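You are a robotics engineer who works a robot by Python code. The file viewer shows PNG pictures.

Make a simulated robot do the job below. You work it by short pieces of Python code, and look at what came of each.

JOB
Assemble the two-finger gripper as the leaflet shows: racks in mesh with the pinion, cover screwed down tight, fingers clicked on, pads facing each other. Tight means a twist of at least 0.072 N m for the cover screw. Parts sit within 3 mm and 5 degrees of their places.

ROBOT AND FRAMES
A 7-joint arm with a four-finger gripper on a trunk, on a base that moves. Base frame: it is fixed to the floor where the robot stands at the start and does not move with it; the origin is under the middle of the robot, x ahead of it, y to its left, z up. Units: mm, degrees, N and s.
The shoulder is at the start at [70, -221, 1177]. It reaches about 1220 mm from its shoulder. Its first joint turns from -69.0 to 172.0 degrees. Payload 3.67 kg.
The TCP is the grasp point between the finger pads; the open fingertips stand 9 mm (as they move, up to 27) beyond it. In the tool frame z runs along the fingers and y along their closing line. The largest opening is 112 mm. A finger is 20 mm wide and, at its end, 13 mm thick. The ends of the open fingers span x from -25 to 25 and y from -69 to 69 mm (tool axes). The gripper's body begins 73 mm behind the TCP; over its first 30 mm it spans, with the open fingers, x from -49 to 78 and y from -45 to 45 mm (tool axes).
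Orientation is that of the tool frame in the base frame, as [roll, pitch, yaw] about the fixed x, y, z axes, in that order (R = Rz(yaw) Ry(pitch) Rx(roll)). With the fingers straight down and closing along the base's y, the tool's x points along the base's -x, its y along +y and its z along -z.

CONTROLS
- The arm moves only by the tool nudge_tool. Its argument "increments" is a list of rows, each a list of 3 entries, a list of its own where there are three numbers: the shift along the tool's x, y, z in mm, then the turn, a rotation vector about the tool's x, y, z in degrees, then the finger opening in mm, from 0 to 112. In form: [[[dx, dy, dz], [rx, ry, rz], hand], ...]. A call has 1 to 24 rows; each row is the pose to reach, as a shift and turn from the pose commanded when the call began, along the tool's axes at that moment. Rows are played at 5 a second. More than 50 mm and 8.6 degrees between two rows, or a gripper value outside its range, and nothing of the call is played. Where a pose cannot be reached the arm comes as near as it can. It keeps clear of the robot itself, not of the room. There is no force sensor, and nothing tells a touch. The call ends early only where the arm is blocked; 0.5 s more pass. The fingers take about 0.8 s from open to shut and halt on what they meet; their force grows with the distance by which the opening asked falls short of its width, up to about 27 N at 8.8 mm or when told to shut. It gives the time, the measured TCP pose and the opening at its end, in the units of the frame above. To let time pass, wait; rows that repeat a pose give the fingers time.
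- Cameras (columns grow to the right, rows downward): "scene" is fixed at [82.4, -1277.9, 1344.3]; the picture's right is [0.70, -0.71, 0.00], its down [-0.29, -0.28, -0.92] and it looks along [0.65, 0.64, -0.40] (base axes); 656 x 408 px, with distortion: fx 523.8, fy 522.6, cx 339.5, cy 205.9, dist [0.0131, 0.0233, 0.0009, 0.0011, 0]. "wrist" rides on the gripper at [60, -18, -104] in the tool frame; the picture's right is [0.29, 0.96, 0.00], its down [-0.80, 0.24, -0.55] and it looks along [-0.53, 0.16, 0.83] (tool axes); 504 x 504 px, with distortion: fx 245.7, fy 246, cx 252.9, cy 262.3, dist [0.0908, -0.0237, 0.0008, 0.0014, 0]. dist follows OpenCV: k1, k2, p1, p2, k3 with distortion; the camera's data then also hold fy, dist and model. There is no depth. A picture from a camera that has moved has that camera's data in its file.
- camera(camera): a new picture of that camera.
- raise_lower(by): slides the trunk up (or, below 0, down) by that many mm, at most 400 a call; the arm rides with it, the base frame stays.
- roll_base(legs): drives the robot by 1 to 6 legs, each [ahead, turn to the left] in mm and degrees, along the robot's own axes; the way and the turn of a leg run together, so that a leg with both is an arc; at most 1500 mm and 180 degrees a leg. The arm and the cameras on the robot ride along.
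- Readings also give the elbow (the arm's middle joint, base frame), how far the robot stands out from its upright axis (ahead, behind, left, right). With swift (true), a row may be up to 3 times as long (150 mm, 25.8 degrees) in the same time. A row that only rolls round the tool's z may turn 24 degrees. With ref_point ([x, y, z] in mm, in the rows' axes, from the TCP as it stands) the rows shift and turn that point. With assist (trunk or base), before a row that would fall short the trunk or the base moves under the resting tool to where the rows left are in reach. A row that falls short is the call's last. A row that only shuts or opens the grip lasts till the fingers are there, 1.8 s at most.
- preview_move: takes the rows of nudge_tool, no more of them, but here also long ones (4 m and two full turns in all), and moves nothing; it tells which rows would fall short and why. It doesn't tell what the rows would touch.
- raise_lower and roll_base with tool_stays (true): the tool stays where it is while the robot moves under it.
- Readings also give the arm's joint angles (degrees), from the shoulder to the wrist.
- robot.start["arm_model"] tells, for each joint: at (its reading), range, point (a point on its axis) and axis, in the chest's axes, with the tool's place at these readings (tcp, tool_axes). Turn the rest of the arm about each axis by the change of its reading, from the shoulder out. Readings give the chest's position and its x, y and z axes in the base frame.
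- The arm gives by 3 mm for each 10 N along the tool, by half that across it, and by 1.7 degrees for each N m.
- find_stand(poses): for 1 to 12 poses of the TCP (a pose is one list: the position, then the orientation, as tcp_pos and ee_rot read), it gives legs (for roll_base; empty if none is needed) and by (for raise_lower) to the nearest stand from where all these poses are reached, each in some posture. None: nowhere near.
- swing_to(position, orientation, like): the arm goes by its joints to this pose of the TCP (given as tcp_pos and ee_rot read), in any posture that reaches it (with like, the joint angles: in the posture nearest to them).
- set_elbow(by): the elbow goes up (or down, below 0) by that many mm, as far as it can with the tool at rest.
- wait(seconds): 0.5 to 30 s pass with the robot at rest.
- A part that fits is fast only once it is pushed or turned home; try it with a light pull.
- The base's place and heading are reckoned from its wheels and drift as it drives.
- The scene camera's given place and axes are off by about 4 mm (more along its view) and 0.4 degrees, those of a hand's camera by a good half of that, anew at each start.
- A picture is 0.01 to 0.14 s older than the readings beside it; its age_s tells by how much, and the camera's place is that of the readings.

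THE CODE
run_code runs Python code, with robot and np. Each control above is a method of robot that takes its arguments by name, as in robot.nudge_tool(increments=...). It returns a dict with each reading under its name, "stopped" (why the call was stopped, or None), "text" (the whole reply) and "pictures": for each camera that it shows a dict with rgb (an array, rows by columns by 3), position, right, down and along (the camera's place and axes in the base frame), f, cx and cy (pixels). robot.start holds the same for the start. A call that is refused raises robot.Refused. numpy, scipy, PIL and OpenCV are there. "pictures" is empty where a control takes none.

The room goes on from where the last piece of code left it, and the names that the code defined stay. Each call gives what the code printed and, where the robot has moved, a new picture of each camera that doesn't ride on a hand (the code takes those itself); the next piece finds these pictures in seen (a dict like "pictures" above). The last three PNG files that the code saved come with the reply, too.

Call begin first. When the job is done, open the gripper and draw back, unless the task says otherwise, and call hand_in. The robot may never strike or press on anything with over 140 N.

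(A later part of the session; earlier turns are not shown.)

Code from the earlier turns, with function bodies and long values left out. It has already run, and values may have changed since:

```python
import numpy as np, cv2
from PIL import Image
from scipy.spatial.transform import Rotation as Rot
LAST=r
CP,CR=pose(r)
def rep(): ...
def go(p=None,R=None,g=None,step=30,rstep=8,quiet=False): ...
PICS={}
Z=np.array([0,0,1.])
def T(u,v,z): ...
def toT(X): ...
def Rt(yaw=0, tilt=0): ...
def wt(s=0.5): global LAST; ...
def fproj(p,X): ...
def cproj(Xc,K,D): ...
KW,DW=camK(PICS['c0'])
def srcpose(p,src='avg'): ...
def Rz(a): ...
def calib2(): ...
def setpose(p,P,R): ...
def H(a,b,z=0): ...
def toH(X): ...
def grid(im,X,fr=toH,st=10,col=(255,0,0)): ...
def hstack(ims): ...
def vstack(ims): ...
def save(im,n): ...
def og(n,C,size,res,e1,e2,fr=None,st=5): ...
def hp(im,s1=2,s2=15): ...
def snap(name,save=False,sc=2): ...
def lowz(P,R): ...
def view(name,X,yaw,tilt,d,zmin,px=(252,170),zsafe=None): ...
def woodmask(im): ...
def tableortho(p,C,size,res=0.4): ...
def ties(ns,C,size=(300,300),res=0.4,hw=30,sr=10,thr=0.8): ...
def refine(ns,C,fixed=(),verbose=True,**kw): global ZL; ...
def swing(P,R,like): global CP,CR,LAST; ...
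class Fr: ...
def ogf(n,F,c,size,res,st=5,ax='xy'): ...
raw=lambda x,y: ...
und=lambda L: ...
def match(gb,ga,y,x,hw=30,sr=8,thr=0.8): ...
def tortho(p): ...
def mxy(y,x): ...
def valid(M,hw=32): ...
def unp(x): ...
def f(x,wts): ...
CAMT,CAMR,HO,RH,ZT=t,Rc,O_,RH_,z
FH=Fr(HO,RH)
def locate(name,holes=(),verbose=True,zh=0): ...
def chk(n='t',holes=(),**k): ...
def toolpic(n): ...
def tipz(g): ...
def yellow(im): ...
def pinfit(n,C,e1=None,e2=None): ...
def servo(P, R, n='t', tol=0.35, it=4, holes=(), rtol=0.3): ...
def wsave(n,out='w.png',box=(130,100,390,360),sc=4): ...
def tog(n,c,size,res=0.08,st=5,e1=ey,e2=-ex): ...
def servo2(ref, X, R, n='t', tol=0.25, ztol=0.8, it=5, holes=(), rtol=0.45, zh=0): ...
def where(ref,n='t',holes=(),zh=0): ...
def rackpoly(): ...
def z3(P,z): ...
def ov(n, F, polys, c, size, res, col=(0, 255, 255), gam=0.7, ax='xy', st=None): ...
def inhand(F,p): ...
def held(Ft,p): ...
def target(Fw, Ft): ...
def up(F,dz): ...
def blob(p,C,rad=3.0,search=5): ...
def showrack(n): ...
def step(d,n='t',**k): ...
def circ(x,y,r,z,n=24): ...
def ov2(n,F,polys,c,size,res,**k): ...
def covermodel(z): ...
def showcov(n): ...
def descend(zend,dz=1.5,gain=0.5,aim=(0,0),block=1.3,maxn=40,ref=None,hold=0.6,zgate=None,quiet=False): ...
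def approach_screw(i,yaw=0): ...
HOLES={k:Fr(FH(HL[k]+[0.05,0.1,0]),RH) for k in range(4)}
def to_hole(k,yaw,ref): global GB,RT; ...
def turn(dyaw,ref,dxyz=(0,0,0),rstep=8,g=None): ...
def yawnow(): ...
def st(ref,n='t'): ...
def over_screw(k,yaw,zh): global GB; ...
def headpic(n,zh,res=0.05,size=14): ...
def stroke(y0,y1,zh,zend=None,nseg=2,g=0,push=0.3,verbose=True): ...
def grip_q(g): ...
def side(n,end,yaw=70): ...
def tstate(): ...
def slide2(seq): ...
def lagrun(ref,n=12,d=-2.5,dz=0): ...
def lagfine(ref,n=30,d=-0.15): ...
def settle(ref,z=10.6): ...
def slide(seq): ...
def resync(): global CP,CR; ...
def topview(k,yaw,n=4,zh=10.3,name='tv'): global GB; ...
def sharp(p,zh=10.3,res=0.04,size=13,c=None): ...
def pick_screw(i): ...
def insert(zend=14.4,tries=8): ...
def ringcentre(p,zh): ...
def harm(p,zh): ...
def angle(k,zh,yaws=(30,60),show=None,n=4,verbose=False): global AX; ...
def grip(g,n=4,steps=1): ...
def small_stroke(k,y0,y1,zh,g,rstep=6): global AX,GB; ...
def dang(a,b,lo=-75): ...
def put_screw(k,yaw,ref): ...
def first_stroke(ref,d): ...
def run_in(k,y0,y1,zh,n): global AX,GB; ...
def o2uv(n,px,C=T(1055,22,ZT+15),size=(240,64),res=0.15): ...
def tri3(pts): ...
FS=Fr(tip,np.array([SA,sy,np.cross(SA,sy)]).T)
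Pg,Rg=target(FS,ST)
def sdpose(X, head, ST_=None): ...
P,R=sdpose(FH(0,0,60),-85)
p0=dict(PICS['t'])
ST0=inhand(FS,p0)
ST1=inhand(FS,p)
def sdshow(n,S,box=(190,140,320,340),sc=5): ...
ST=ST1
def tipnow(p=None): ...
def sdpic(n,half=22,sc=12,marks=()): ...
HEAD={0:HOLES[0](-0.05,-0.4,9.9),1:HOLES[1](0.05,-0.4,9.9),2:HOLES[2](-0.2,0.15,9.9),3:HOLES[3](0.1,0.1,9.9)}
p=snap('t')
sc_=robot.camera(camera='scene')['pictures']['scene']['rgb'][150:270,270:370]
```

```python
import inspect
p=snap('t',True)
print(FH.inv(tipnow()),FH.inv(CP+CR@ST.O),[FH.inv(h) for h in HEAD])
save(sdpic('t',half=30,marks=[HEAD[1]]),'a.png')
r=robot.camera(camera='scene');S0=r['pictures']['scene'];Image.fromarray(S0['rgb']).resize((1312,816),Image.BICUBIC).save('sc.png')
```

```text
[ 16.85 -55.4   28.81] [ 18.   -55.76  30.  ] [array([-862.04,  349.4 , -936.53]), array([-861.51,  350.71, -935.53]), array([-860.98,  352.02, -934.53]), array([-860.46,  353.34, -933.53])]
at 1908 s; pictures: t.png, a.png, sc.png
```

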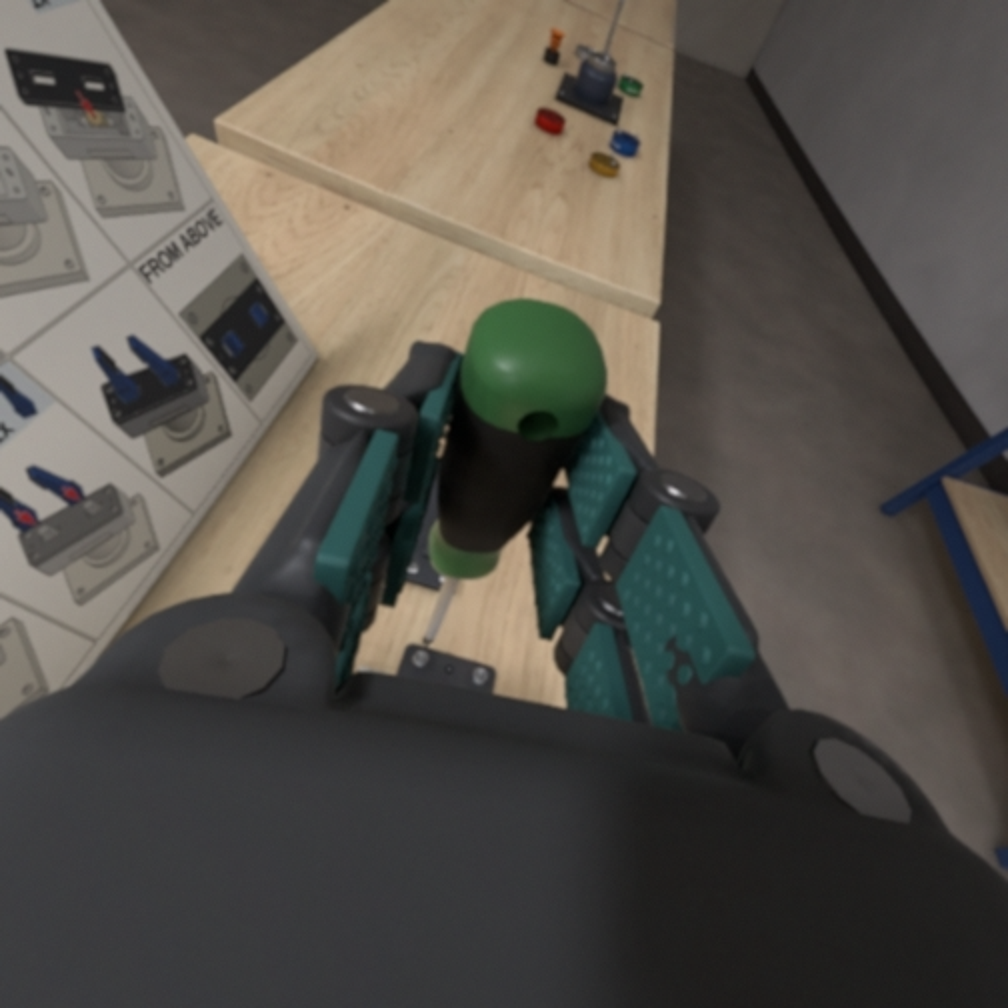

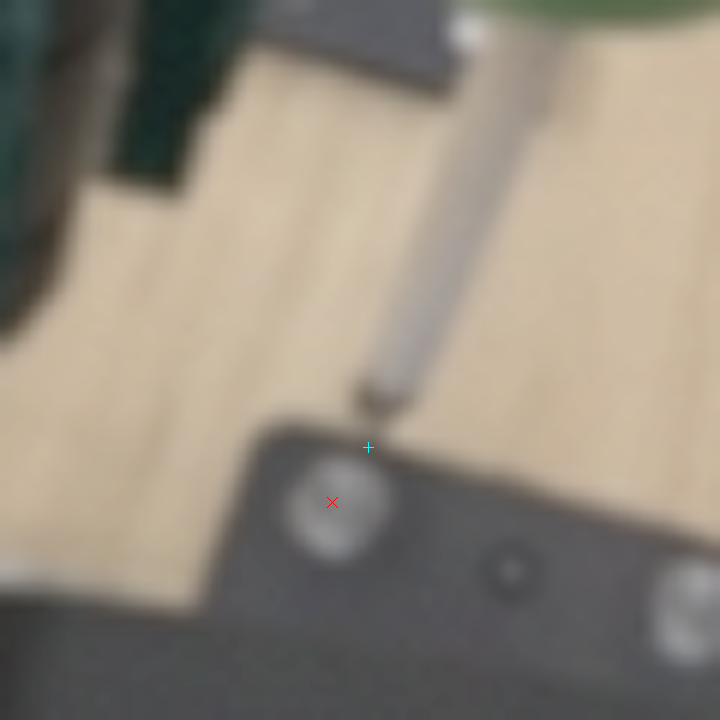

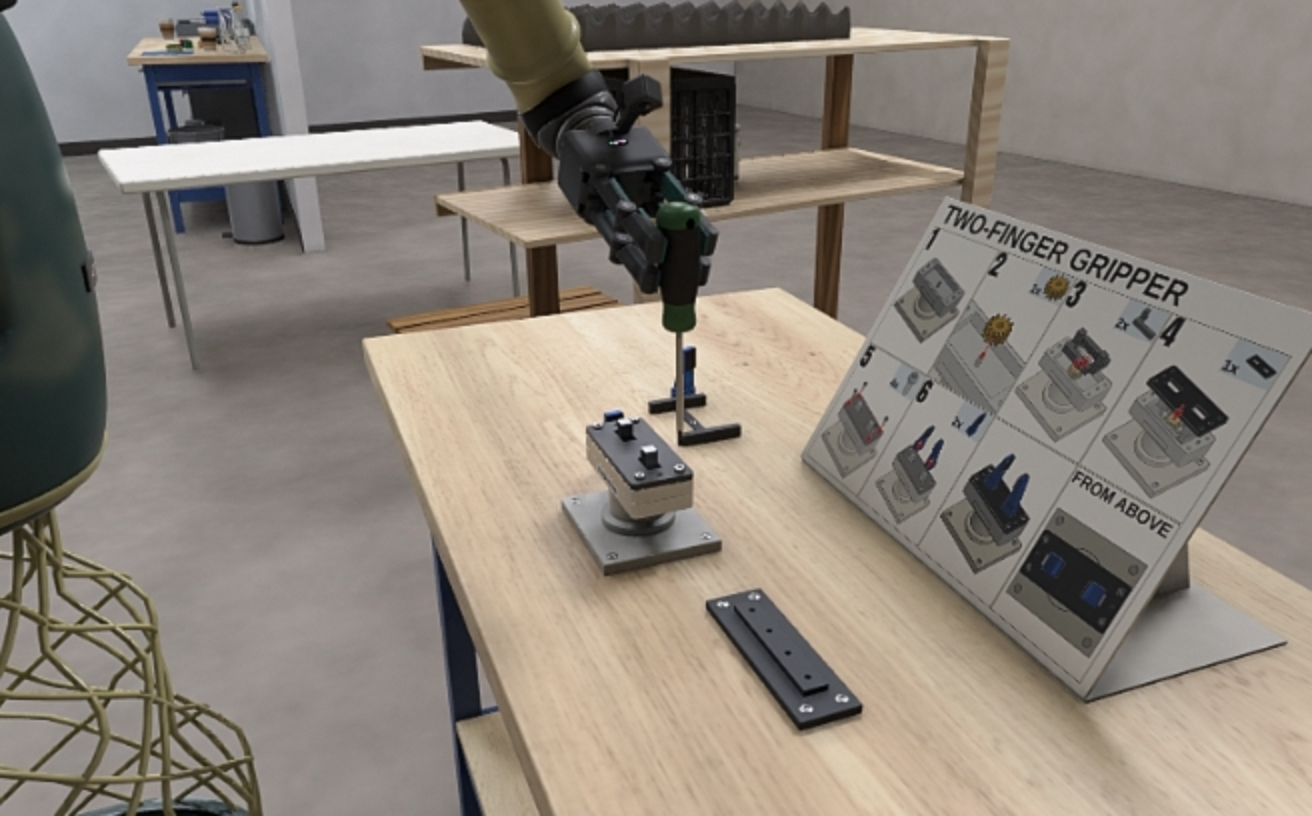

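```python
def snapn(n='t',k=4):
    p=snap(n);acc=p['rgb'].astype(np.float32)
    for i in range(k-1): acc+=robot.camera(camera='wrist')['pictures']['wrist']['rgb']
    p['f32']=acc/k;p['rgb']=np.clip(acc/k+.5,0,255).astype(np.uint8);return p
p=snapn('t',6)
def samp(p,uv):
    im=p.get('f32',p['rgb'].astype(np.float32));uv=uv.astype(np.float32)
    return cv2.remap(im,uv[...,0],uv[...,1],cv2.INTER_CUBIC)
def shaftimg(p,x0=-105,x1=12,w=14,res=0.1):
    xs=np.arange(x0,x1,res*2);ys=np.arange(-w,w+1e-6,res);Xg,Yg=np.meshgrid(xs,ys,indexing='ij')
    Q=ST(np.c_[Xg.ravel(),Yg.ravel(),0*Xg.ravel()]);uv=cproj((Q-CAMT)@CAMR,KW,DW).reshape(Xg.shape+(2,))
    return samp(p,uv),xs,ys
im,xs,ys=shaftimg(p)
for x in(-70,-60,-50,-40,-30,-20,-15):
    r=im[abs(xs-x)<3].mean(0);s=(r[:,0]-r[:,2])/r.sum(1);bg=np.median(s[abs(ys)>6]);d=np.clip(bg-s,0,None)*(abs(ys)<6);print(x,(d*ys).sum()/d.sum(),d.sum()*0.1/d.max())
a=np.clip(im,0,255).astype(np.uint8);a[:,len(ys)//2]=(0,255,255)
for x in range(-100,11,10):a[np.argmin(abs(xs-x)),:20]=(255,0,0)
save(cv2.resize(a,None,fx=1.6,fy=1.6),'a.png')
save(og('t',FH(0,-56,7.9),(70,40),0.07,FH.R[:,0],FH.R[:,1],FH.inv),'b.png')
```

```text
-70 -0.5366784925866368 5.343596
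-60 -0.06149675215666323 5.62646
-50 -0.06702938010457117 5.471281
-40 -0.004134173921748806 5.4248576
-30 -0.10891274012569298 5.6834817
-20 -0.11980294698595428 5.732802
-15 -0.162079842366772 5.3723454
at 1908 s; pictures: a.png, b.png
```

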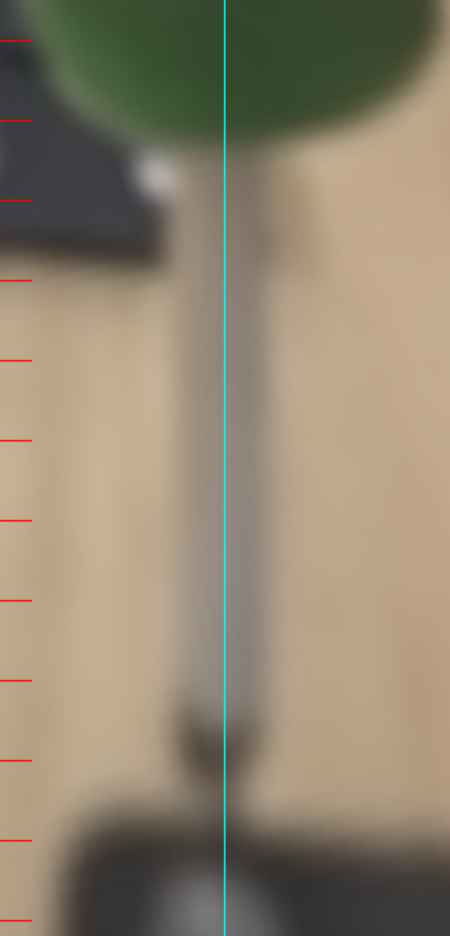

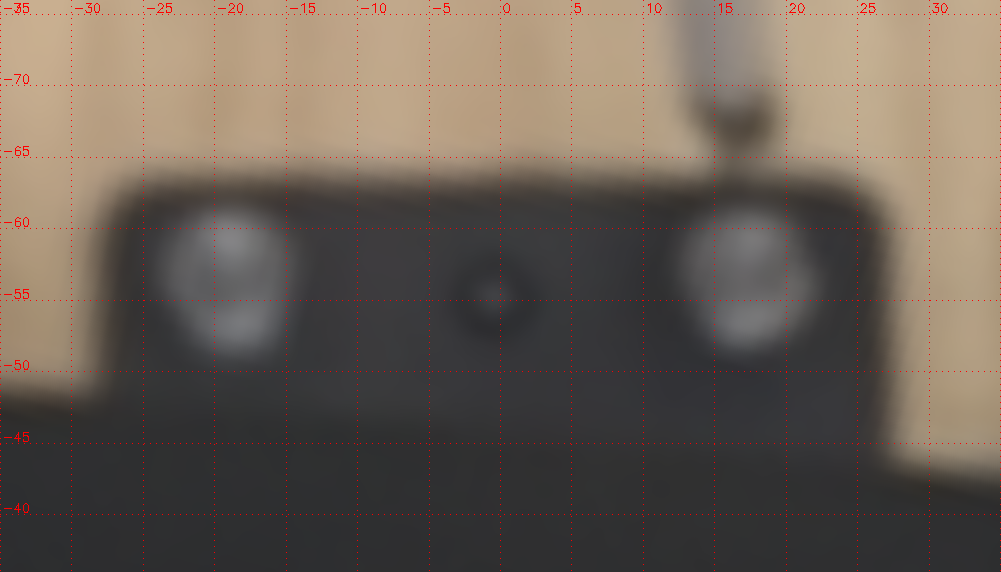

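```python
def sdst(n='t',k=2,pr=True):
    p=snapn(n,k);t=FH.inv(tipnow(p));c=FH.inv(CP+CR@ST.O)
    if pr:print('tip',t.round(2),'cmd',c.round(2),'rot',np.degrees(toT(Rot.from_matrix(p['R']@CR.T).as_rotvec())).round(2),'gap',p['gap'])
    return p,t,c
P,R=sdpose(FH(9,-56,16),-85);go(P,R,step=10,quiet=True);sdst()
P,R=sdpose(FH(9,-56,11),-85);go(P,R,step=3,quiet=True);sdst()
L=[]
for z in np.arange(10,3.9,-1):
    P,R=sdpose(FH(9,-56,z),-85);go(P,R,step=3,quiet=True);p,t,c=sdst();L.append(sdpic('t',half=18,sc=8))
    if t[2]-c[2]>1.2:break
save(vstack([hstack(L[:4]),hstack((L[4:]+L[-1:]*4)[:4])]),'a.png')
```

```text
tip [  8.63 -55.65  15.94] cmd [  9. -56.  16.] rot [ 0.04 -0.16 -0.23] gap 33.4
tip [  9.13 -56.02  10.89] cmd [  9. -56.  11.] rot [ 0.04 -0.17 -0.2 ] gap 33.4
tip [  9.23 -57.41  10.83] cmd [  9. -56.  10.] rot [ 0.02 -0.11 -0.22] gap 33.4
tip [  9.63 -56.21   8.61] cmd [  9. -56.   9.] rot [ 0.   -0.12 -0.27] gap 33.4
tip [  9.53 -56.22   8.16] cmd [  9. -56.   8.] rot [ 0.06 -0.2  -0.21] gap 33.4
tip [  9.08 -57.14   7.15] cmd [  9. -56.   7.] rot [ 0.01 -0.12 -0.24] gap 33.4
tip [  9.66 -56.54   6.03] cmd [  9. -56.   6.] rot [-0.07 -0.05 -0.2 ] gap 33.4
tip [  9.41 -57.13   6.7 ] cmd [  9. -56.   5.] rot [-0.16 -0.27 -0.14] gap 33.4
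at 1912 s; pictures: scene, a.png
```

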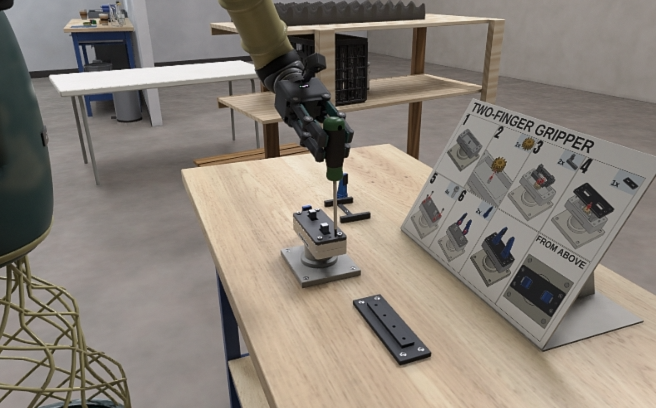

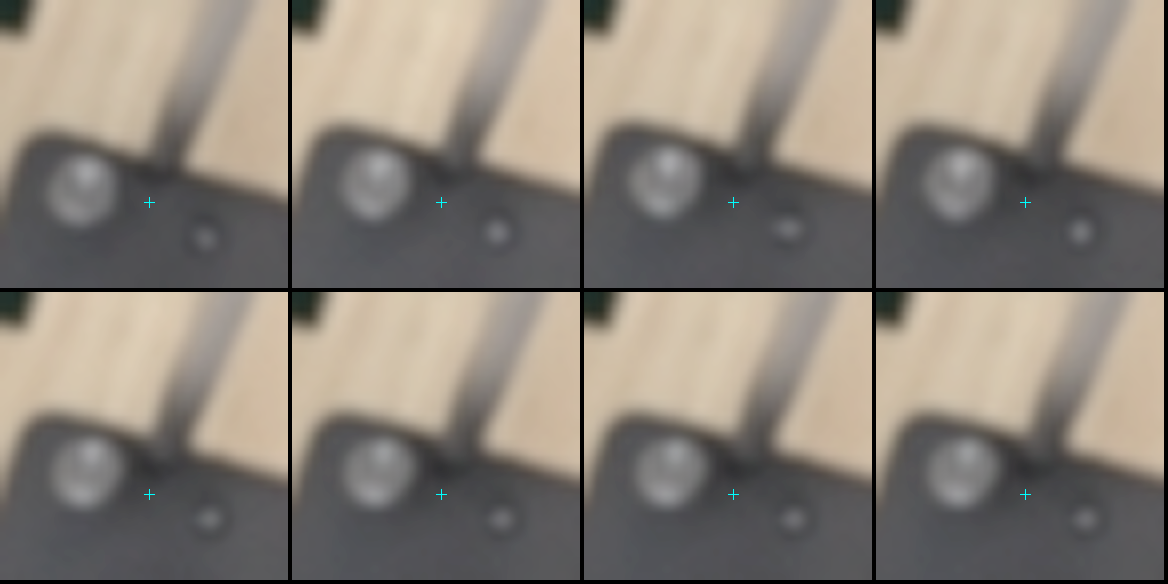

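```python
for z in (4.5,4,3.5,3.2):
    P,R=sdpose(FH(9,-56,z),-85);go(P,R,step=3,quiet=True);p,t,c=sdst()
save(sdshow('t',ST),'b.png')
P,R=sdpose(FH(9,-56,14),-85);go(P,R,step=3,quiet=True);p,t,c=sdst(k=4)
def heads(p,ks=(0,1,2,3),z=7.9,show=None):
    out={}
    for k in ks:
        c=FH.inv(HEAD[k]);c[2]=z;c0=c.copy()
        for it in range(3):
            g=np.arange(-7,7.01,0.2);A,B=np.meshgrid(g,g)
            X=FH(np.c_[c[0]+A.ravel(),c[1]+B.ravel(),np.full(A.size,z)]);im=samp(p,fproj(p,X).reshape(A.shape+(2,)));y=im.mean(2)
            r=np.hypot(A,B);bg=np.percentile(y[(r>5.3)&(r<7)],30);fg=np.percentile(y[r<3.5],30)
            w=np.clip((y-bg)/(fg-bg+1e-6),0,1)*np.clip((5.9-r)/0.4,0,1)*np.clip(1-(im[...,0]-im[...,2]-8)/10,0,1)
            w=np.clip((w-0.25)/0.5,0,1)
            c[:2]+=[(w*A).sum()/(w.sum()+1e-6),(w*B).sum()/(w.sum()+1e-6)]
        out[k]=((c-c0)[:2].round(2),round(float(w.sum()*0.04),1),round(float(fg-bg)))
        if show is not None:show.append(cv2.resize(np.hstack([np.clip(im*1.5,0,255),np.dstack([w*255]*3)]).astype(np.uint8),None,fx=3,fy=3))
    return out
L=[];print(heads(p,(0,1),show=L));save(hstack(L),'a.png');print({k:FH.inv(HEAD[k]).round(2) for k in HEAD})
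```

```text
tip [  9.49 -56.97   6.77] cmd [  9.  -56.    4.5] rot [-0.1  -0.21 -0.09] gap 33.4
tip [  9.5  -57.18   6.75] cmd [  9. -56.   4.] rot [-0.23 -0.21 -0.2 ] gap 33.4
tip [  9.2  -56.72   6.26] cmd [  9.  -56.    3.5] rot [-0.33 -0.2  -0.2 ] gap 33.4
tip [  9.23 -56.65   6.23] cmd [  9.  -56.    3.2] rot [-0.35 -0.23 -0.21] gap 33.4
tip [  9.76 -56.61  13.15] cmd [  9. -56.  14.] rot [ 0.05 -0.13 -0.13] gap 33.4
{0: (array([-0.04, -0.68]), 72.7, 43), 1: (array([ 0.61, -0.78]), 64.2, 50)}
{0: array([-17.95, -56.16,   9.9 ]), 1: array([ 18.05, -56.16,   9.9 ]), 2: array([-18.1 ,  56.11,   9.9 ]), 3: array([18.1 , 56.06,  9.9 ])}
at 1915 s; pictures: scene, b.png, a.png
```

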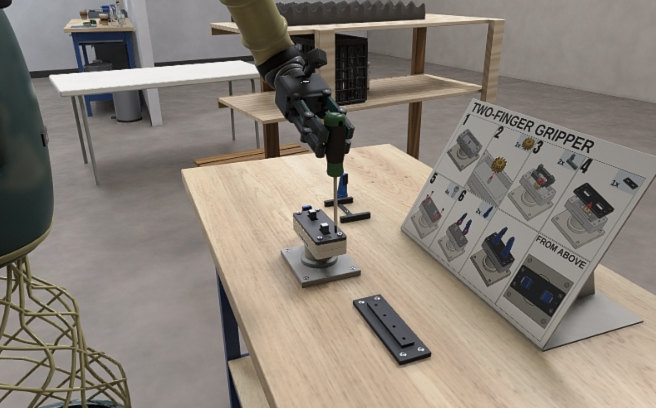

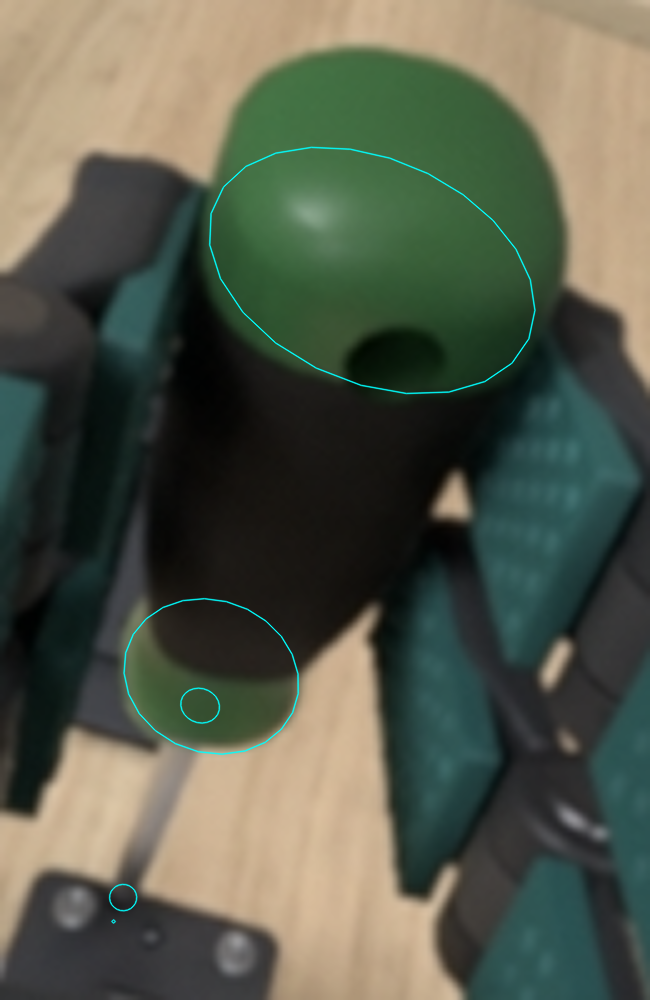

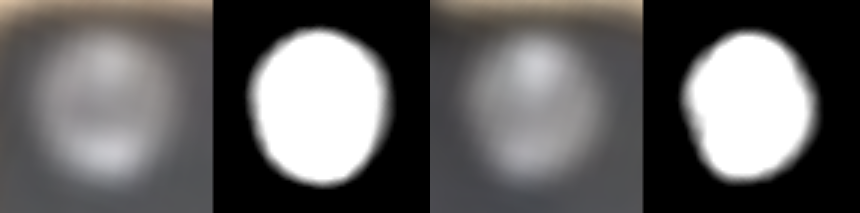

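```python
ST=Fr(ST.O+ST.R[:,0]*0.6,ST.R)
def scn(k=4):
    acc=0
    for i in range(k):
        s=dict(robot.camera(camera='scene')['pictures']['scene']);acc=acc+s['rgb'].astype(np.float32)
    s['f32']=acc/k;s['rgb']=np.clip(acc/k+.5,0,255).astype(np.uint8);return s
def sccrop(s,c,hw=22,up_=40,dn=14,sc=12):
    x0,y0=int(c[0])-hw,int(c[1])-up_
    return cv2.resize(s['rgb'][y0:y0+up_+dn,x0:x0+2*hw],None,fx=sc,fy=sc,interpolation=cv2.INTER_CUBIC)
P,R=sdpose(FH(18,-78,22),-85);go(CP+Z*8,step=8,quiet=True);go(P,R,step=10,quiet=True);p,t,c=sdst(k=6)
im,xs,ys=shaftimg(p,-40,12,10,0.05);a=np.clip(im,0,255).astype(np.uint8);a[::4,len(ys)//2]=(0,255,255)
for x in range(-40,11,5):a[np.argmin(abs(xs-x)),:20 if x else 60]=(255,0,0)
save(hstack([a,sdpic('t',half=20,sc=13)]),'a.png')
P,R=sdpose(HEAD[1]+Z*8,-85);go(P,R,step=10,quiet=True);p,t,c=sdst(k=4);print(heads(p,(0,1)))
s=scn();save(hstack([sccrop(s,(339,233)),sdpic('t',half=27,sc=12,marks=[HEAD[1]])]),'b.png')
```

```text
tip [ 18.34 -78.13  20.95] cmd [ 18. -78.  22.] rot [ 0.08 -0.15 -0.15] gap 33.4
tip [ 18.44 -56.61  18.64] cmd [ 18.05 -56.16  17.9 ] rot [ 0.09 -0.13 -0.16] gap 33.4
{0: (array([-0.55, -0.82]), 68.5, 44), 1: (array([ 0.19, -0.82]), 69.0, 46)}
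at 1917 s; pictures: scene, a.png, b.png
```

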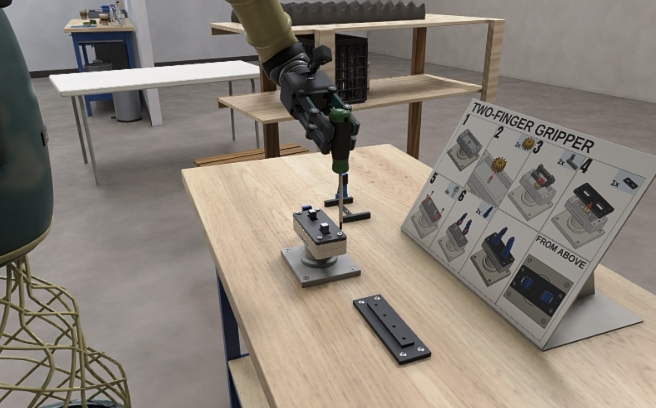

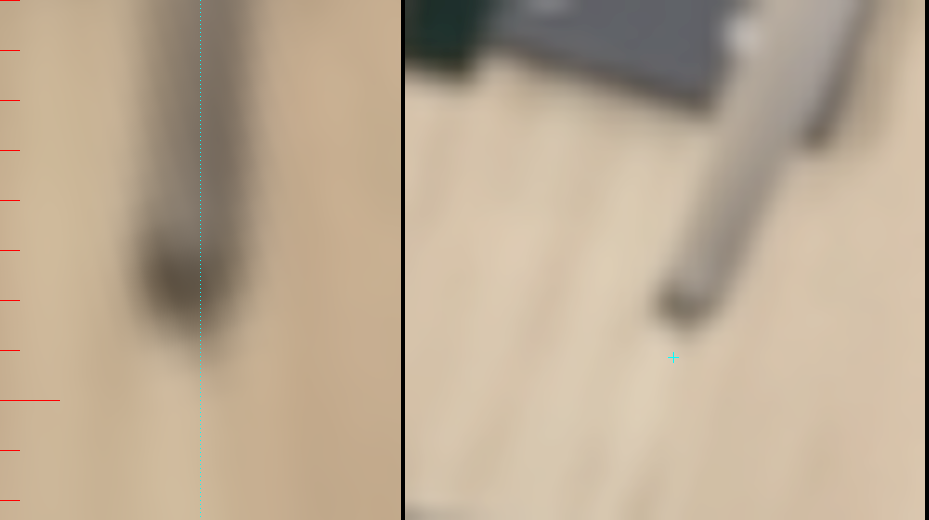

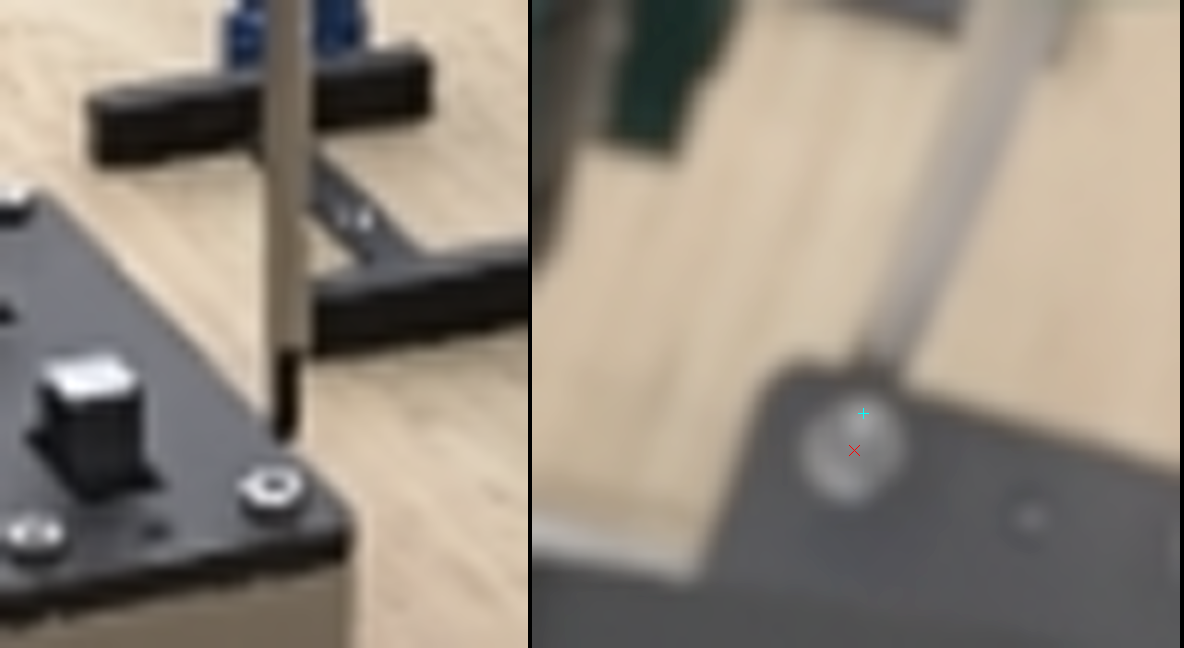

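```python
X0=FH(38,-80,22);D=[];L=[]
def tipx(s,X):
    uv=fproj(s,X+Z*6)[0];y=s['f32'].mean(2);x0,y0=int(round(uv[0])),int(round(uv[1]))
    W=y[y0-9:y0+10,x0-8:x0+9];bg=np.median(W);d=np.clip(bg-W-12,0,None);rows=d.sum(1);j=np.argmax(np.convolve(rows,np.ones(5),'same'))
    xs=np.arange(x0-8,x0+9);dd=d[j-2:j+3].sum(0);return (dd*xs).sum()/dd.sum(),uv
go(CP+Z*6,quiet=True)
for h in(-85,-62,-40,-62,-85,-108,-130,-108,-85):
    P,R=sdpose(X0,h);
    if np.linalg.norm(CP+CR@ST.O-X0)>1: go(P,R,step=10,quiet=True)
    else:
        dy=np.degrees(Rot.from_matrix(R@CR.T).as_rotvec()[2]);turn(dy,ST.O,rstep=6)
    p,t,c=sdst(k=1);s=scn(3);x,uv=tipx(s,tipnow(p));D.append((h,x,uv,p['P'].copy(),p['R'].copy(),CP.copy(),CR.copy()));print(h,round(x-uv[0],2),LAST['joint angles'])
    L.append(sccrop(s,fproj(s,X0)[0],hw=10,up_=22,dn=8,sc=7))
save(hstack(L),'a.png')
```

```text
tip [ 37.59 -80.53  22.56] cmd [ 38. -80.  22.] rot [ 0.11 -0.1  -0.19] gap 33.4
-85 -1.19 [144.6, 21.5, 18.2, 116.8, -94.5, -93.6, -32.8]
tip [ 37.85 -79.64  20.87] cmd [ 38. -80.  22.] rot [-0.03 -0.08  0.18] gap 33.4
-62 -1.57 [150.8, 25.8, 14.8, 128.6, -115.0, -83.2, -36.4]
tip [ 37.33 -79.34  21.58] cmd [ 38. -80.  22.] rot [0.03 0.07 0.3 ] gap 33.4
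-40 -0.82 [158.1, 33.1, 7.5, 136.6, -137.8, -71.4, -41.9]
tip [ 38.57 -80.53  22.06] cmd [ 38. -80.  22.] rot [-0.05 -0.13  0.22] gap 33.4
-62 -0.82 [151.0, 25.5, 14.4, 128.6, -114.9, -82.8, -36.3]
tip [ 37.59 -80.03  22.1 ] cmd [ 38. -80.  22.] rot [-0.15  0.08 -0.03] gap 33.4
-85 -1.0 [144.8, 20.9, 17.7, 116.9, -94.2, -93.1, -32.9]
tip [ 38.76 -79.7   21.06] cmd [ 38. -80.  22.] rot [ 0.12 -0.25 -0.06] gap 33.4
-108 -0.57 [140.5, 13.7, 13.1, 103.9, -73.3, -97.2, -30.2]
tip [ 38.1  -78.73  21.84] cmd [ 38. -80.  22.] rot [ 0.1  -0.31  0.26] gap 33.4
-130 -0.92 [136.3, 5.5, 2.1, 91.6, -51.5, -99.8, -31.6]
tip [ 37.46 -80.23  21.22] cmd [ 38. -80.  22.] rot [0.08 0.15 0.07] gap 33.4
-108 -1.39 [141.9, 4.0, 4.2, 103.7, -65.9, -87.4, -34.4]
tip [ 36.37 -78.92  22.12] cmd [ 38. -80.  22.] rot [0.15 0.12 0.24] gap 33.4
-85 -1.11 [148.3, 3.8, 4.7, 117.0, -84.0, -74.1, -33.3]
at 1930 s; pictures: scene, a.png
```

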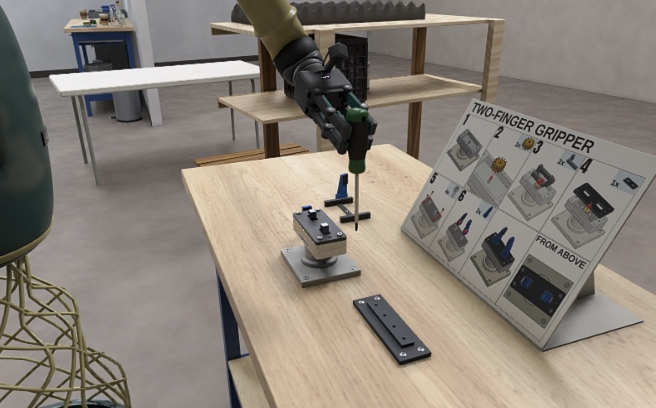

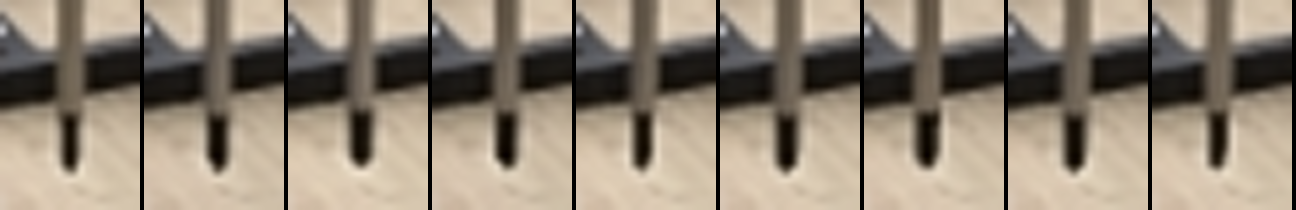

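```python
SC=scn(8)
def scheads(s,show=None):
    out={}
    for k in range(4):
        uv=fproj(s,HEAD[k])[0];x0,y0=int(round(uv[0]))-2,int(round(uv[1]))
        out[k]=uv
        if show is not None:
            im=cv2.resize(s['rgb'][y0-7:y0+8,x0-7:x0+8],None,fx=20,fy=20,interpolation=cv2.INTER_CUBIC)
            for xx in range(x0-7,x0+8):
                cv2.line(im,(int((xx-x0+7.5)*20),0),(int((xx-x0+7.5)*20),8 if xx%5 else 25),(255,0,0),1)
            for yy in range(y0-7,y0+8):
                cv2.line(im,(0,int((yy-y0+7.5)*20)),(8 if yy%5 else 25,int((yy-y0+7.5)*20)),(255,0,0),1)
            cv2.drawMarker(im,(int((uv[0]-x0+7.5)*20),int((uv[1]-y0+7.5)*20)),(0,255,255),cv2.MARKER_CROSS,10);show.append(im)
    return out
L=[];print(scheads(SC,L));save(hstack(L),'a.png')
for d in D:
    print(d[0],round(d[1]-fproj(SC,X0+Z*6)[0][0],2))
```

```text
{0: array([320.91, 235.55]), 1: array([340.83, 231.93]), 2: array([299.91, 210.15]), 3: array([318.27, 207.2 ])}
-85 -1.29
-62 -1.75
-40 -1.35
-62 -0.37
-85 -1.23
-108 -0.24
-130 -1.18
-108 -1.63
-85 -2.27
at 1930 s; pictures: a.png
```

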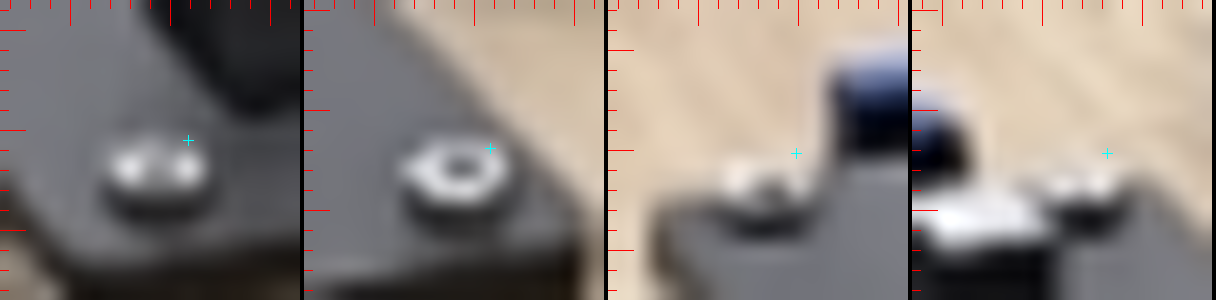

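```python
SCOFF=np.array([-1.55,1.2])
def shaftx(s,X,ref,z0=1,z1=70,show=None):
    # column of the shaft in the scene picture, relative to the projection of the vertical through X
    a=s['f32'];b=ref['f32'];uv=fproj(s,X)[0]+SCOFF;x0,y0=int(uv[0]),int(uv[1])
    g=np.median(a[y0-20:y0+30,x0-40:x0+40].reshape(-1,3)/(b[y0-20:y0+30,x0-40:x0+40].reshape(-1,3)+1),0);b=b*g
    zs=np.linspace(-5,120,60);L=fproj(s,X+np.outer(zs,Z))+SCOFF;out=[]
    for y in range(int(np.interp(z1,zs,L[:,1])),int(np.interp(z0,zs,L[:,1]))+1):
        xc=np.interp(-y,-L[:,1],L[:,0]);z=np.interp(-y,-L[:,1],zs);xi=int(round(xc));xs=np.arange(xi-4,xi+5)
        A=a[y,xs].mean(1);B=b[y,xs].mean(1)
        if B.std()>9 or B.mean()<130: continue
        d=np.clip((B-A)/B,0,None);d=np.clip(d/max(d.max(),1e-3)*1.5-0.15,0,1)
        if ((B-A)/B).max()<0.15:continue
        out.append((z,(d*xs).sum()/d.sum()-xc,d.sum()))
    return np.array(out)
P,R=sdpose(FH(25,-65,22),-35);go(P,R,step=10,rstep=6,quiet=True)
SREF1=SC
P,R=sdpose(HEAD[1]+Z*4,-35);go(P,R,step=6,quiet=True);p,t,c=sdst(k=3);s=scn(3)
L=[];print(heads(p,(1,),show=L));print(shaftx(s,HEAD[1],SC).round(2))
save(hstack([sccrop(s,(339,233),hw=22,up_=44,dn=10),sdpic('t',half=27,sc=12,marks=[HEAD[1]])]),'b.png');save(L[0],'a.png')
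```

```text
tip [ 17.44 -56.33  13.84] cmd [ 18.05 -56.16  13.9 ] rot [0.33 0.1  0.13] gap 33.4
{1: (array([ 1.04, -0.65]), 67.8, 43)}
[[39.41  0.68  3.07]
 [37.57  0.75  3.21]
 [35.74  0.74  3.15]
 [33.9   0.8   3.16]]
at 1933 s; pictures: scene, b.png, a.png
```

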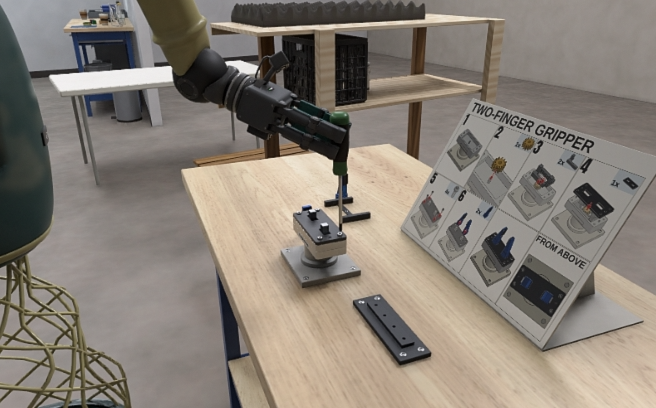

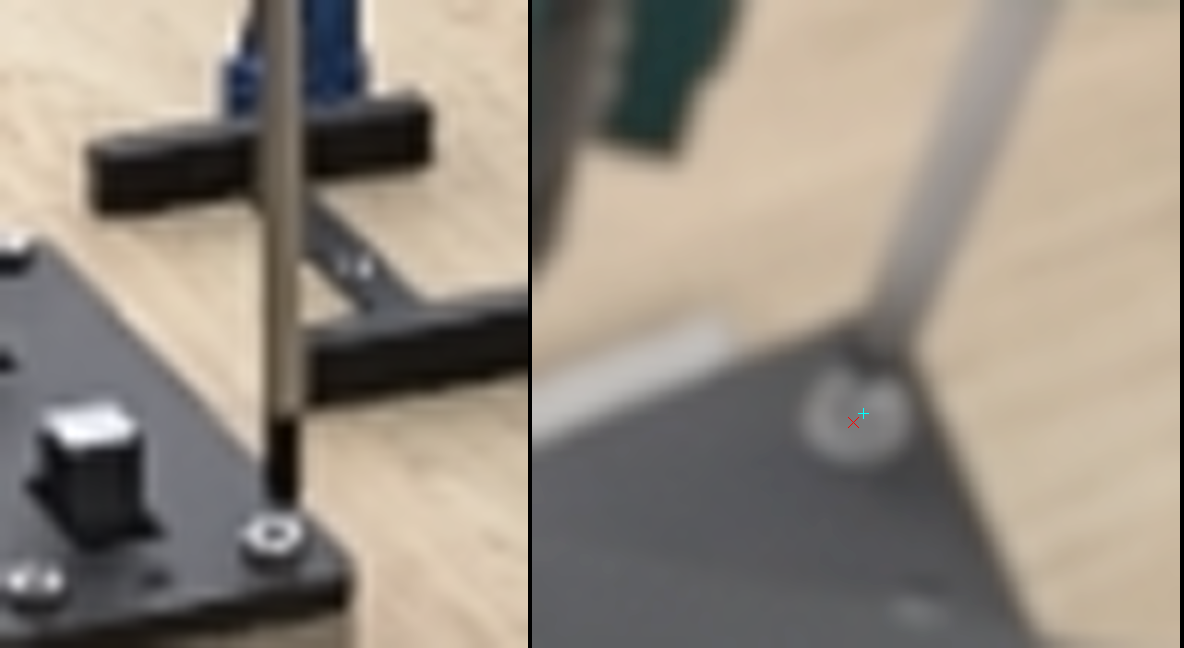

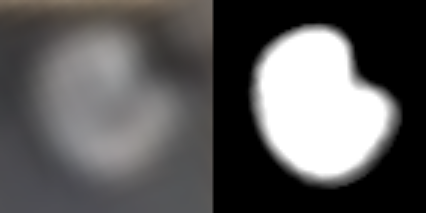

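```python
def heading(R=None):
    R=CR if R is None else R;d=toT(-(R@ST.R[:,2]));return np.degrees(np.arctan2(d[1],d[0]))
def neckz(s,X):
    # row of the handle's lower (green) end in the scene picture, in mm above its place for a tip at X
    a=s['f32'];uv=fproj(s,X+Z*100)[0]+SCOFF;x0,y0=int(round(uv[0])),int(round(uv[1]))
    W=a[y0-12:y0+12,x0-5:x0+6];gr=(W[...,1]-(W[...,0]+W[...,2])/2)/(W.sum(2)+30);return W,gr
def sdmeas(k,n=2,pr=True):
    p=snapn('t',n);s=scn(n);t=FH.inv(tipnow(p));c=FH.inv(CP+CR@ST.O);H=FH.inv(HEAD[k]);off,ar,con=heads(p,(k,))[k]
    h=np.radians(heading());al=np.array([np.cos(h),np.sin(h)]);la=np.array([-al[1],al[0]]);d=t[:2]-H[:2]-off
    e_al=d@al+2.7;e_la=d@la+0.3
    sx=shaftx(s,HEAD[k],SC,z0=14,z1=75);sx=sx[(sx[:,2]>2.3)&(sx[:,2]<4)] if len(sx) else sx
    ray=HEAD[k]-np.array(s['position']);mmpx=(ray@np.array(s['along']))/523.8;rr=FH.R.T@np.cross(ray,Z);rr=rr[:2]/np.linalg.norm(rr[:2])
    e_r=np.median(sx[:,1])*mmpx if len(sx) else np.nan
    A=[al*0.4,la];b=[e_al*0.4,e_la]
    if len(sx):A.append(rr);b.append(e_r)
    e=np.linalg.lstsq(np.array(A),np.array(b),rcond=None)[0]
    if pr:print('h %.0f'%np.degrees(h),'e',e.round(2),'(al %.2f la %.2f r %.2f n%d) z %.2f cmd'%(e_al,e_la,e_r,len(sx),t[2]),(c-[H[0],H[1],0]).round(2),'rot',np.degrees(toT(Rot.from_matrix(p['R']@CR.T).as_rotvec())).round(2),p['gap'])
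    return e,t[2],p,s
def sdalign(k,tol=0.45,it=6):
    for i in range(it):
        e,z,p,s=sdmeas(k)
        if np.linalg.norm(e)<tol:break
        go(CP-FH.R[:,:2]@e*0.7,quiet=True)
    return e,z,p,s
def both(k,p,s): return hstack([sccrop(s,fproj(s,HEAD[k])[0]+SCOFF,hw=9,up_=16,dn=6,sc=12),sdpic('t',half=11,sc=12)])
L=[]
e,z,p,s=sdalign(1);L.append(both(1,p,s))
for i in range(3):
    go(CP-Z*1.2-FH.R[:,:2]@e*0.5,step=2,quiet=True);e,z,p,s=sdmeas(1);L.append(both(1,p,s))
save(vstack([hstack(L[:2]),hstack(L[2:])]),'a.png')
```

```text
h -35 e [ 0.95 -0.97] (al 1.09 la -0.26 r 1.29 n4) z 13.84 cmd [-0.   0.  13.9] rot [0.33 0.1  0.13] 33.4
h -35 e [ 0.26 -0.08] (al 0.40 la 0.08 r 0.25 n4) z 13.42 cmd [-0.67  0.68 13.9 ] rot [ 0.32  0.17 -0.06] 33.4
h -35 e [-0.1  -0.05] (al 0.15 la -0.10 r -0.11 n4) z 12.73 cmd [-0.79  0.72 12.7 ] rot [ 0.29  0.19 -0.08] 33.4
h -35 e [-0.59 -0.62] (al -0.25 la -0.85 r -0.29 n4) z 12.36 cmd [-0.74  0.75 11.5 ] rot [ 0.31  0.15 -0.08] 33.4
h -35 e [-0.15 -0.37] (al 0.79 la -0.36 r -0.12 n4) z 9.46 cmd [-0.45  1.06 10.3 ] rot [ 0.34  0.21 -0.02] 33.4
at 1935 s; pictures: scene, a.png
```

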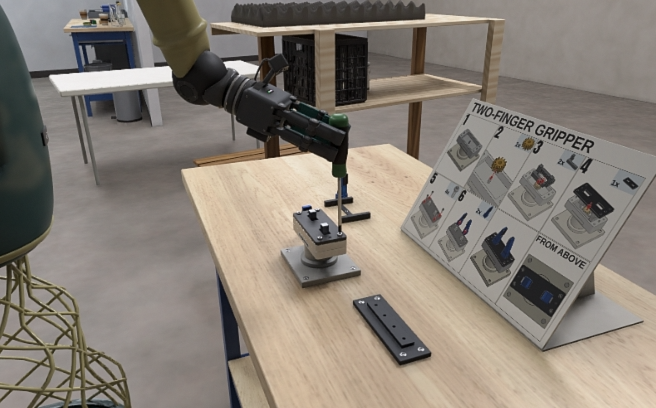

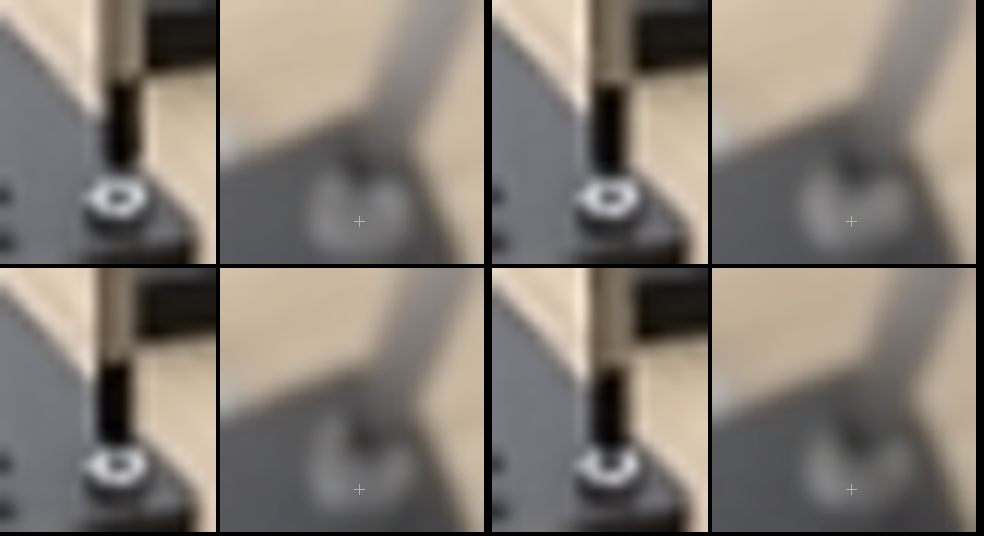

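```python
def bitz(s,k,dx=0):
    zs=np.arange(2,22,0.1);uv=fproj(s,HEAD[k]+np.outer(zs,Z))+SCOFF+[dx,0]
    y=np.mean([samp(s,(uv+[o,0])[None])[0].mean(1) for o in(-0.3,0,0.3)],0)
    d=np.convolve(np.gradient(y),np.hanning(21),'same');d[:12]=0;d[-10:]=0;j=np.argmax(d);w=np.clip(d-0.6*d[j],0,None)*(abs(np.arange(len(d))-j)<20)
    return (w*zs).sum()/w.sum()
print(bitz(s,1));L=[]
for i in range(6):
    go(CP-Z*1.0,step=2,quiet=True);e,z,p,s=sdmeas(1);print('   bit',round(bitz(s,1),2));L.append(both(1,p,s))
save(vstack([hstack(L[:3]),hstack(L[3:])]),'a.png')
```

```text
15.640204643461177
h -35 e [-0.07 -0.16] (al 0.74 la -0.14 r -0.12 n4) z 9.14 cmd [-0.45  1.06  9.3 ] rot [0.35 0.13 0.08] 33.4
   bit 14.29
h -35 e [0.41 1.52] (al -1.25 la 1.45 r -0.08 n4) z 8.28 cmd [-0.45  1.06  8.3 ] rot [ 0.32  0.15 -0.06] 33.4
   bit 13.76
h -35 e [0.03 1.05] (al -2.04 la 0.83 r -0.13 n4) z 7.98 cmd [-0.45  1.06  7.3 ] rot [0.16 0.08 0.09] 33.4
   bit 12.81
h -35 e [0.58 1.86] (al -0.46 la 1.86 r -0.18 n4) z 5.60 cmd [-0.45  1.06  6.3 ] rot [-0.04  0.23 -0.01] 33.4
   bit 11.71
h -35 e [0.45 1.74] (al -1.01 la 1.67 r -0.18 n4) z 5.62 cmd [-0.45  1.06  5.3 ] rot [0.05 0.23 0.03] 33.4
   bit 11.62
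h -35 e [0.27 1.63] (al -1.41 la 1.46 r -0.25 n4) z 6.22 cmd [-0.45  1.06  4.3 ] rot [-0.24  0.1  -0.  ] 33.4
   bit 11.6
at 1938 s; pictures: scene, a.png
```

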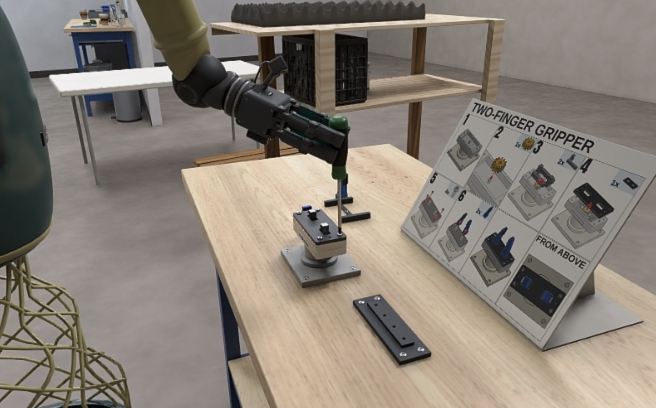

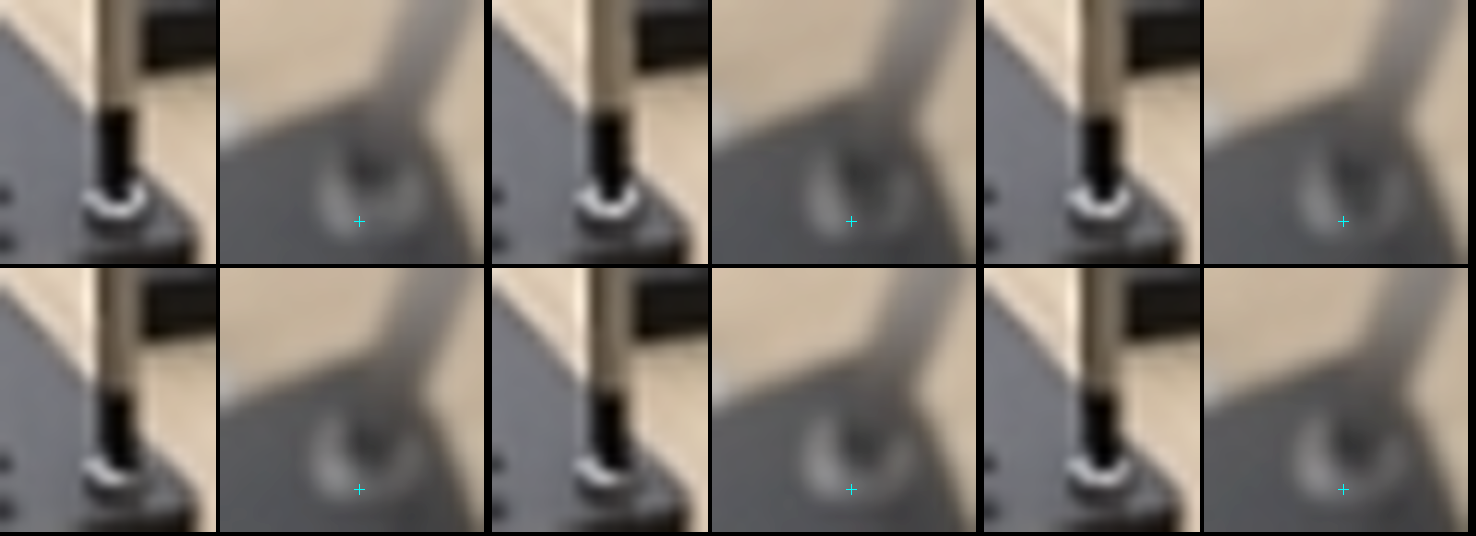

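```python
SREF=ST.O-1.2*ST.R[:,2]
def holepx(p):
    im=p['f32'];W=im[198:228,252:288];g=W[...,1];gr=cv2.GaussianBlur(g,(0,0),0.7)
    return W
def hcrop(p): return cv2.resize((255*(p['f32'][195:228,250:292]/255.)**0.55).astype(np.uint8),None,fx=8,fy=8,interpolation=cv2.INTER_CUBIC)
def hshift(p,q):
    a=np.log(p['f32'][198:224,254:286,1]+8);b=np.log(q['f32'][198:224,254:286,1]+8);W=np.eye(2,3,dtype=np.float32)
    try: cv2.findTransformECC(a,b,W,cv2.MOTION_TRANSLATION,(3,50,1e-4),None,1)
    except Exception: return np.array([np.nan]*2)
    return W[:,2].round(2)
go(CP-Z*1.0,step=2,quiet=True);e,z,p0,s=sdmeas(1,pr=False);P00=dict(p0);L=[hstack([both(1,p0,s),hcrop(p0)])]
def sdlog(k):
    e,z,p,s=sdmeas(k,pr=False);c=FH.inv(CP+CR@ST.O);t=FH.inv(tipnow(p))
    print('h %.0f bit %.2f'%(heading(),bitz(s,k)),'read-cmd',(t-c).round(2),'cmdz %.1f'%c[2],'rot',np.degrees(toT(Rot.from_matrix(p['R']@CR.T).as_rotvec())).round(2),'handle',hshift(P00,p),p['gap']);return p,s
for i in range(3):
    turn(-12,SREF,rstep=4);p,s=sdlog(1);L.append(hstack([both(1,p,s),hcrop(p)]))
save(vstack(L),'a.png')
```

```text
h -47 bit 11.58 read-cmd [-1.78 -0.27  2.91] cmdz 3.3 rot [-0.13  0.12  0.15] handle [0.77 0.23] 33.4
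h -59 bit 11.73 read-cmd [-1.27 -0.3   2.99] cmdz 3.3 rot [-0.36  0.25  0.16] handle [0.56 0.23] 33.4
h -71 bit 11.73 read-cmd [-2.09  0.03  2.95] cmdz 3.3 rot [-0.26  0.2   0.11] handle [0.46 0.31] 33.4
at 1941 s; pictures: scene, a.png
```

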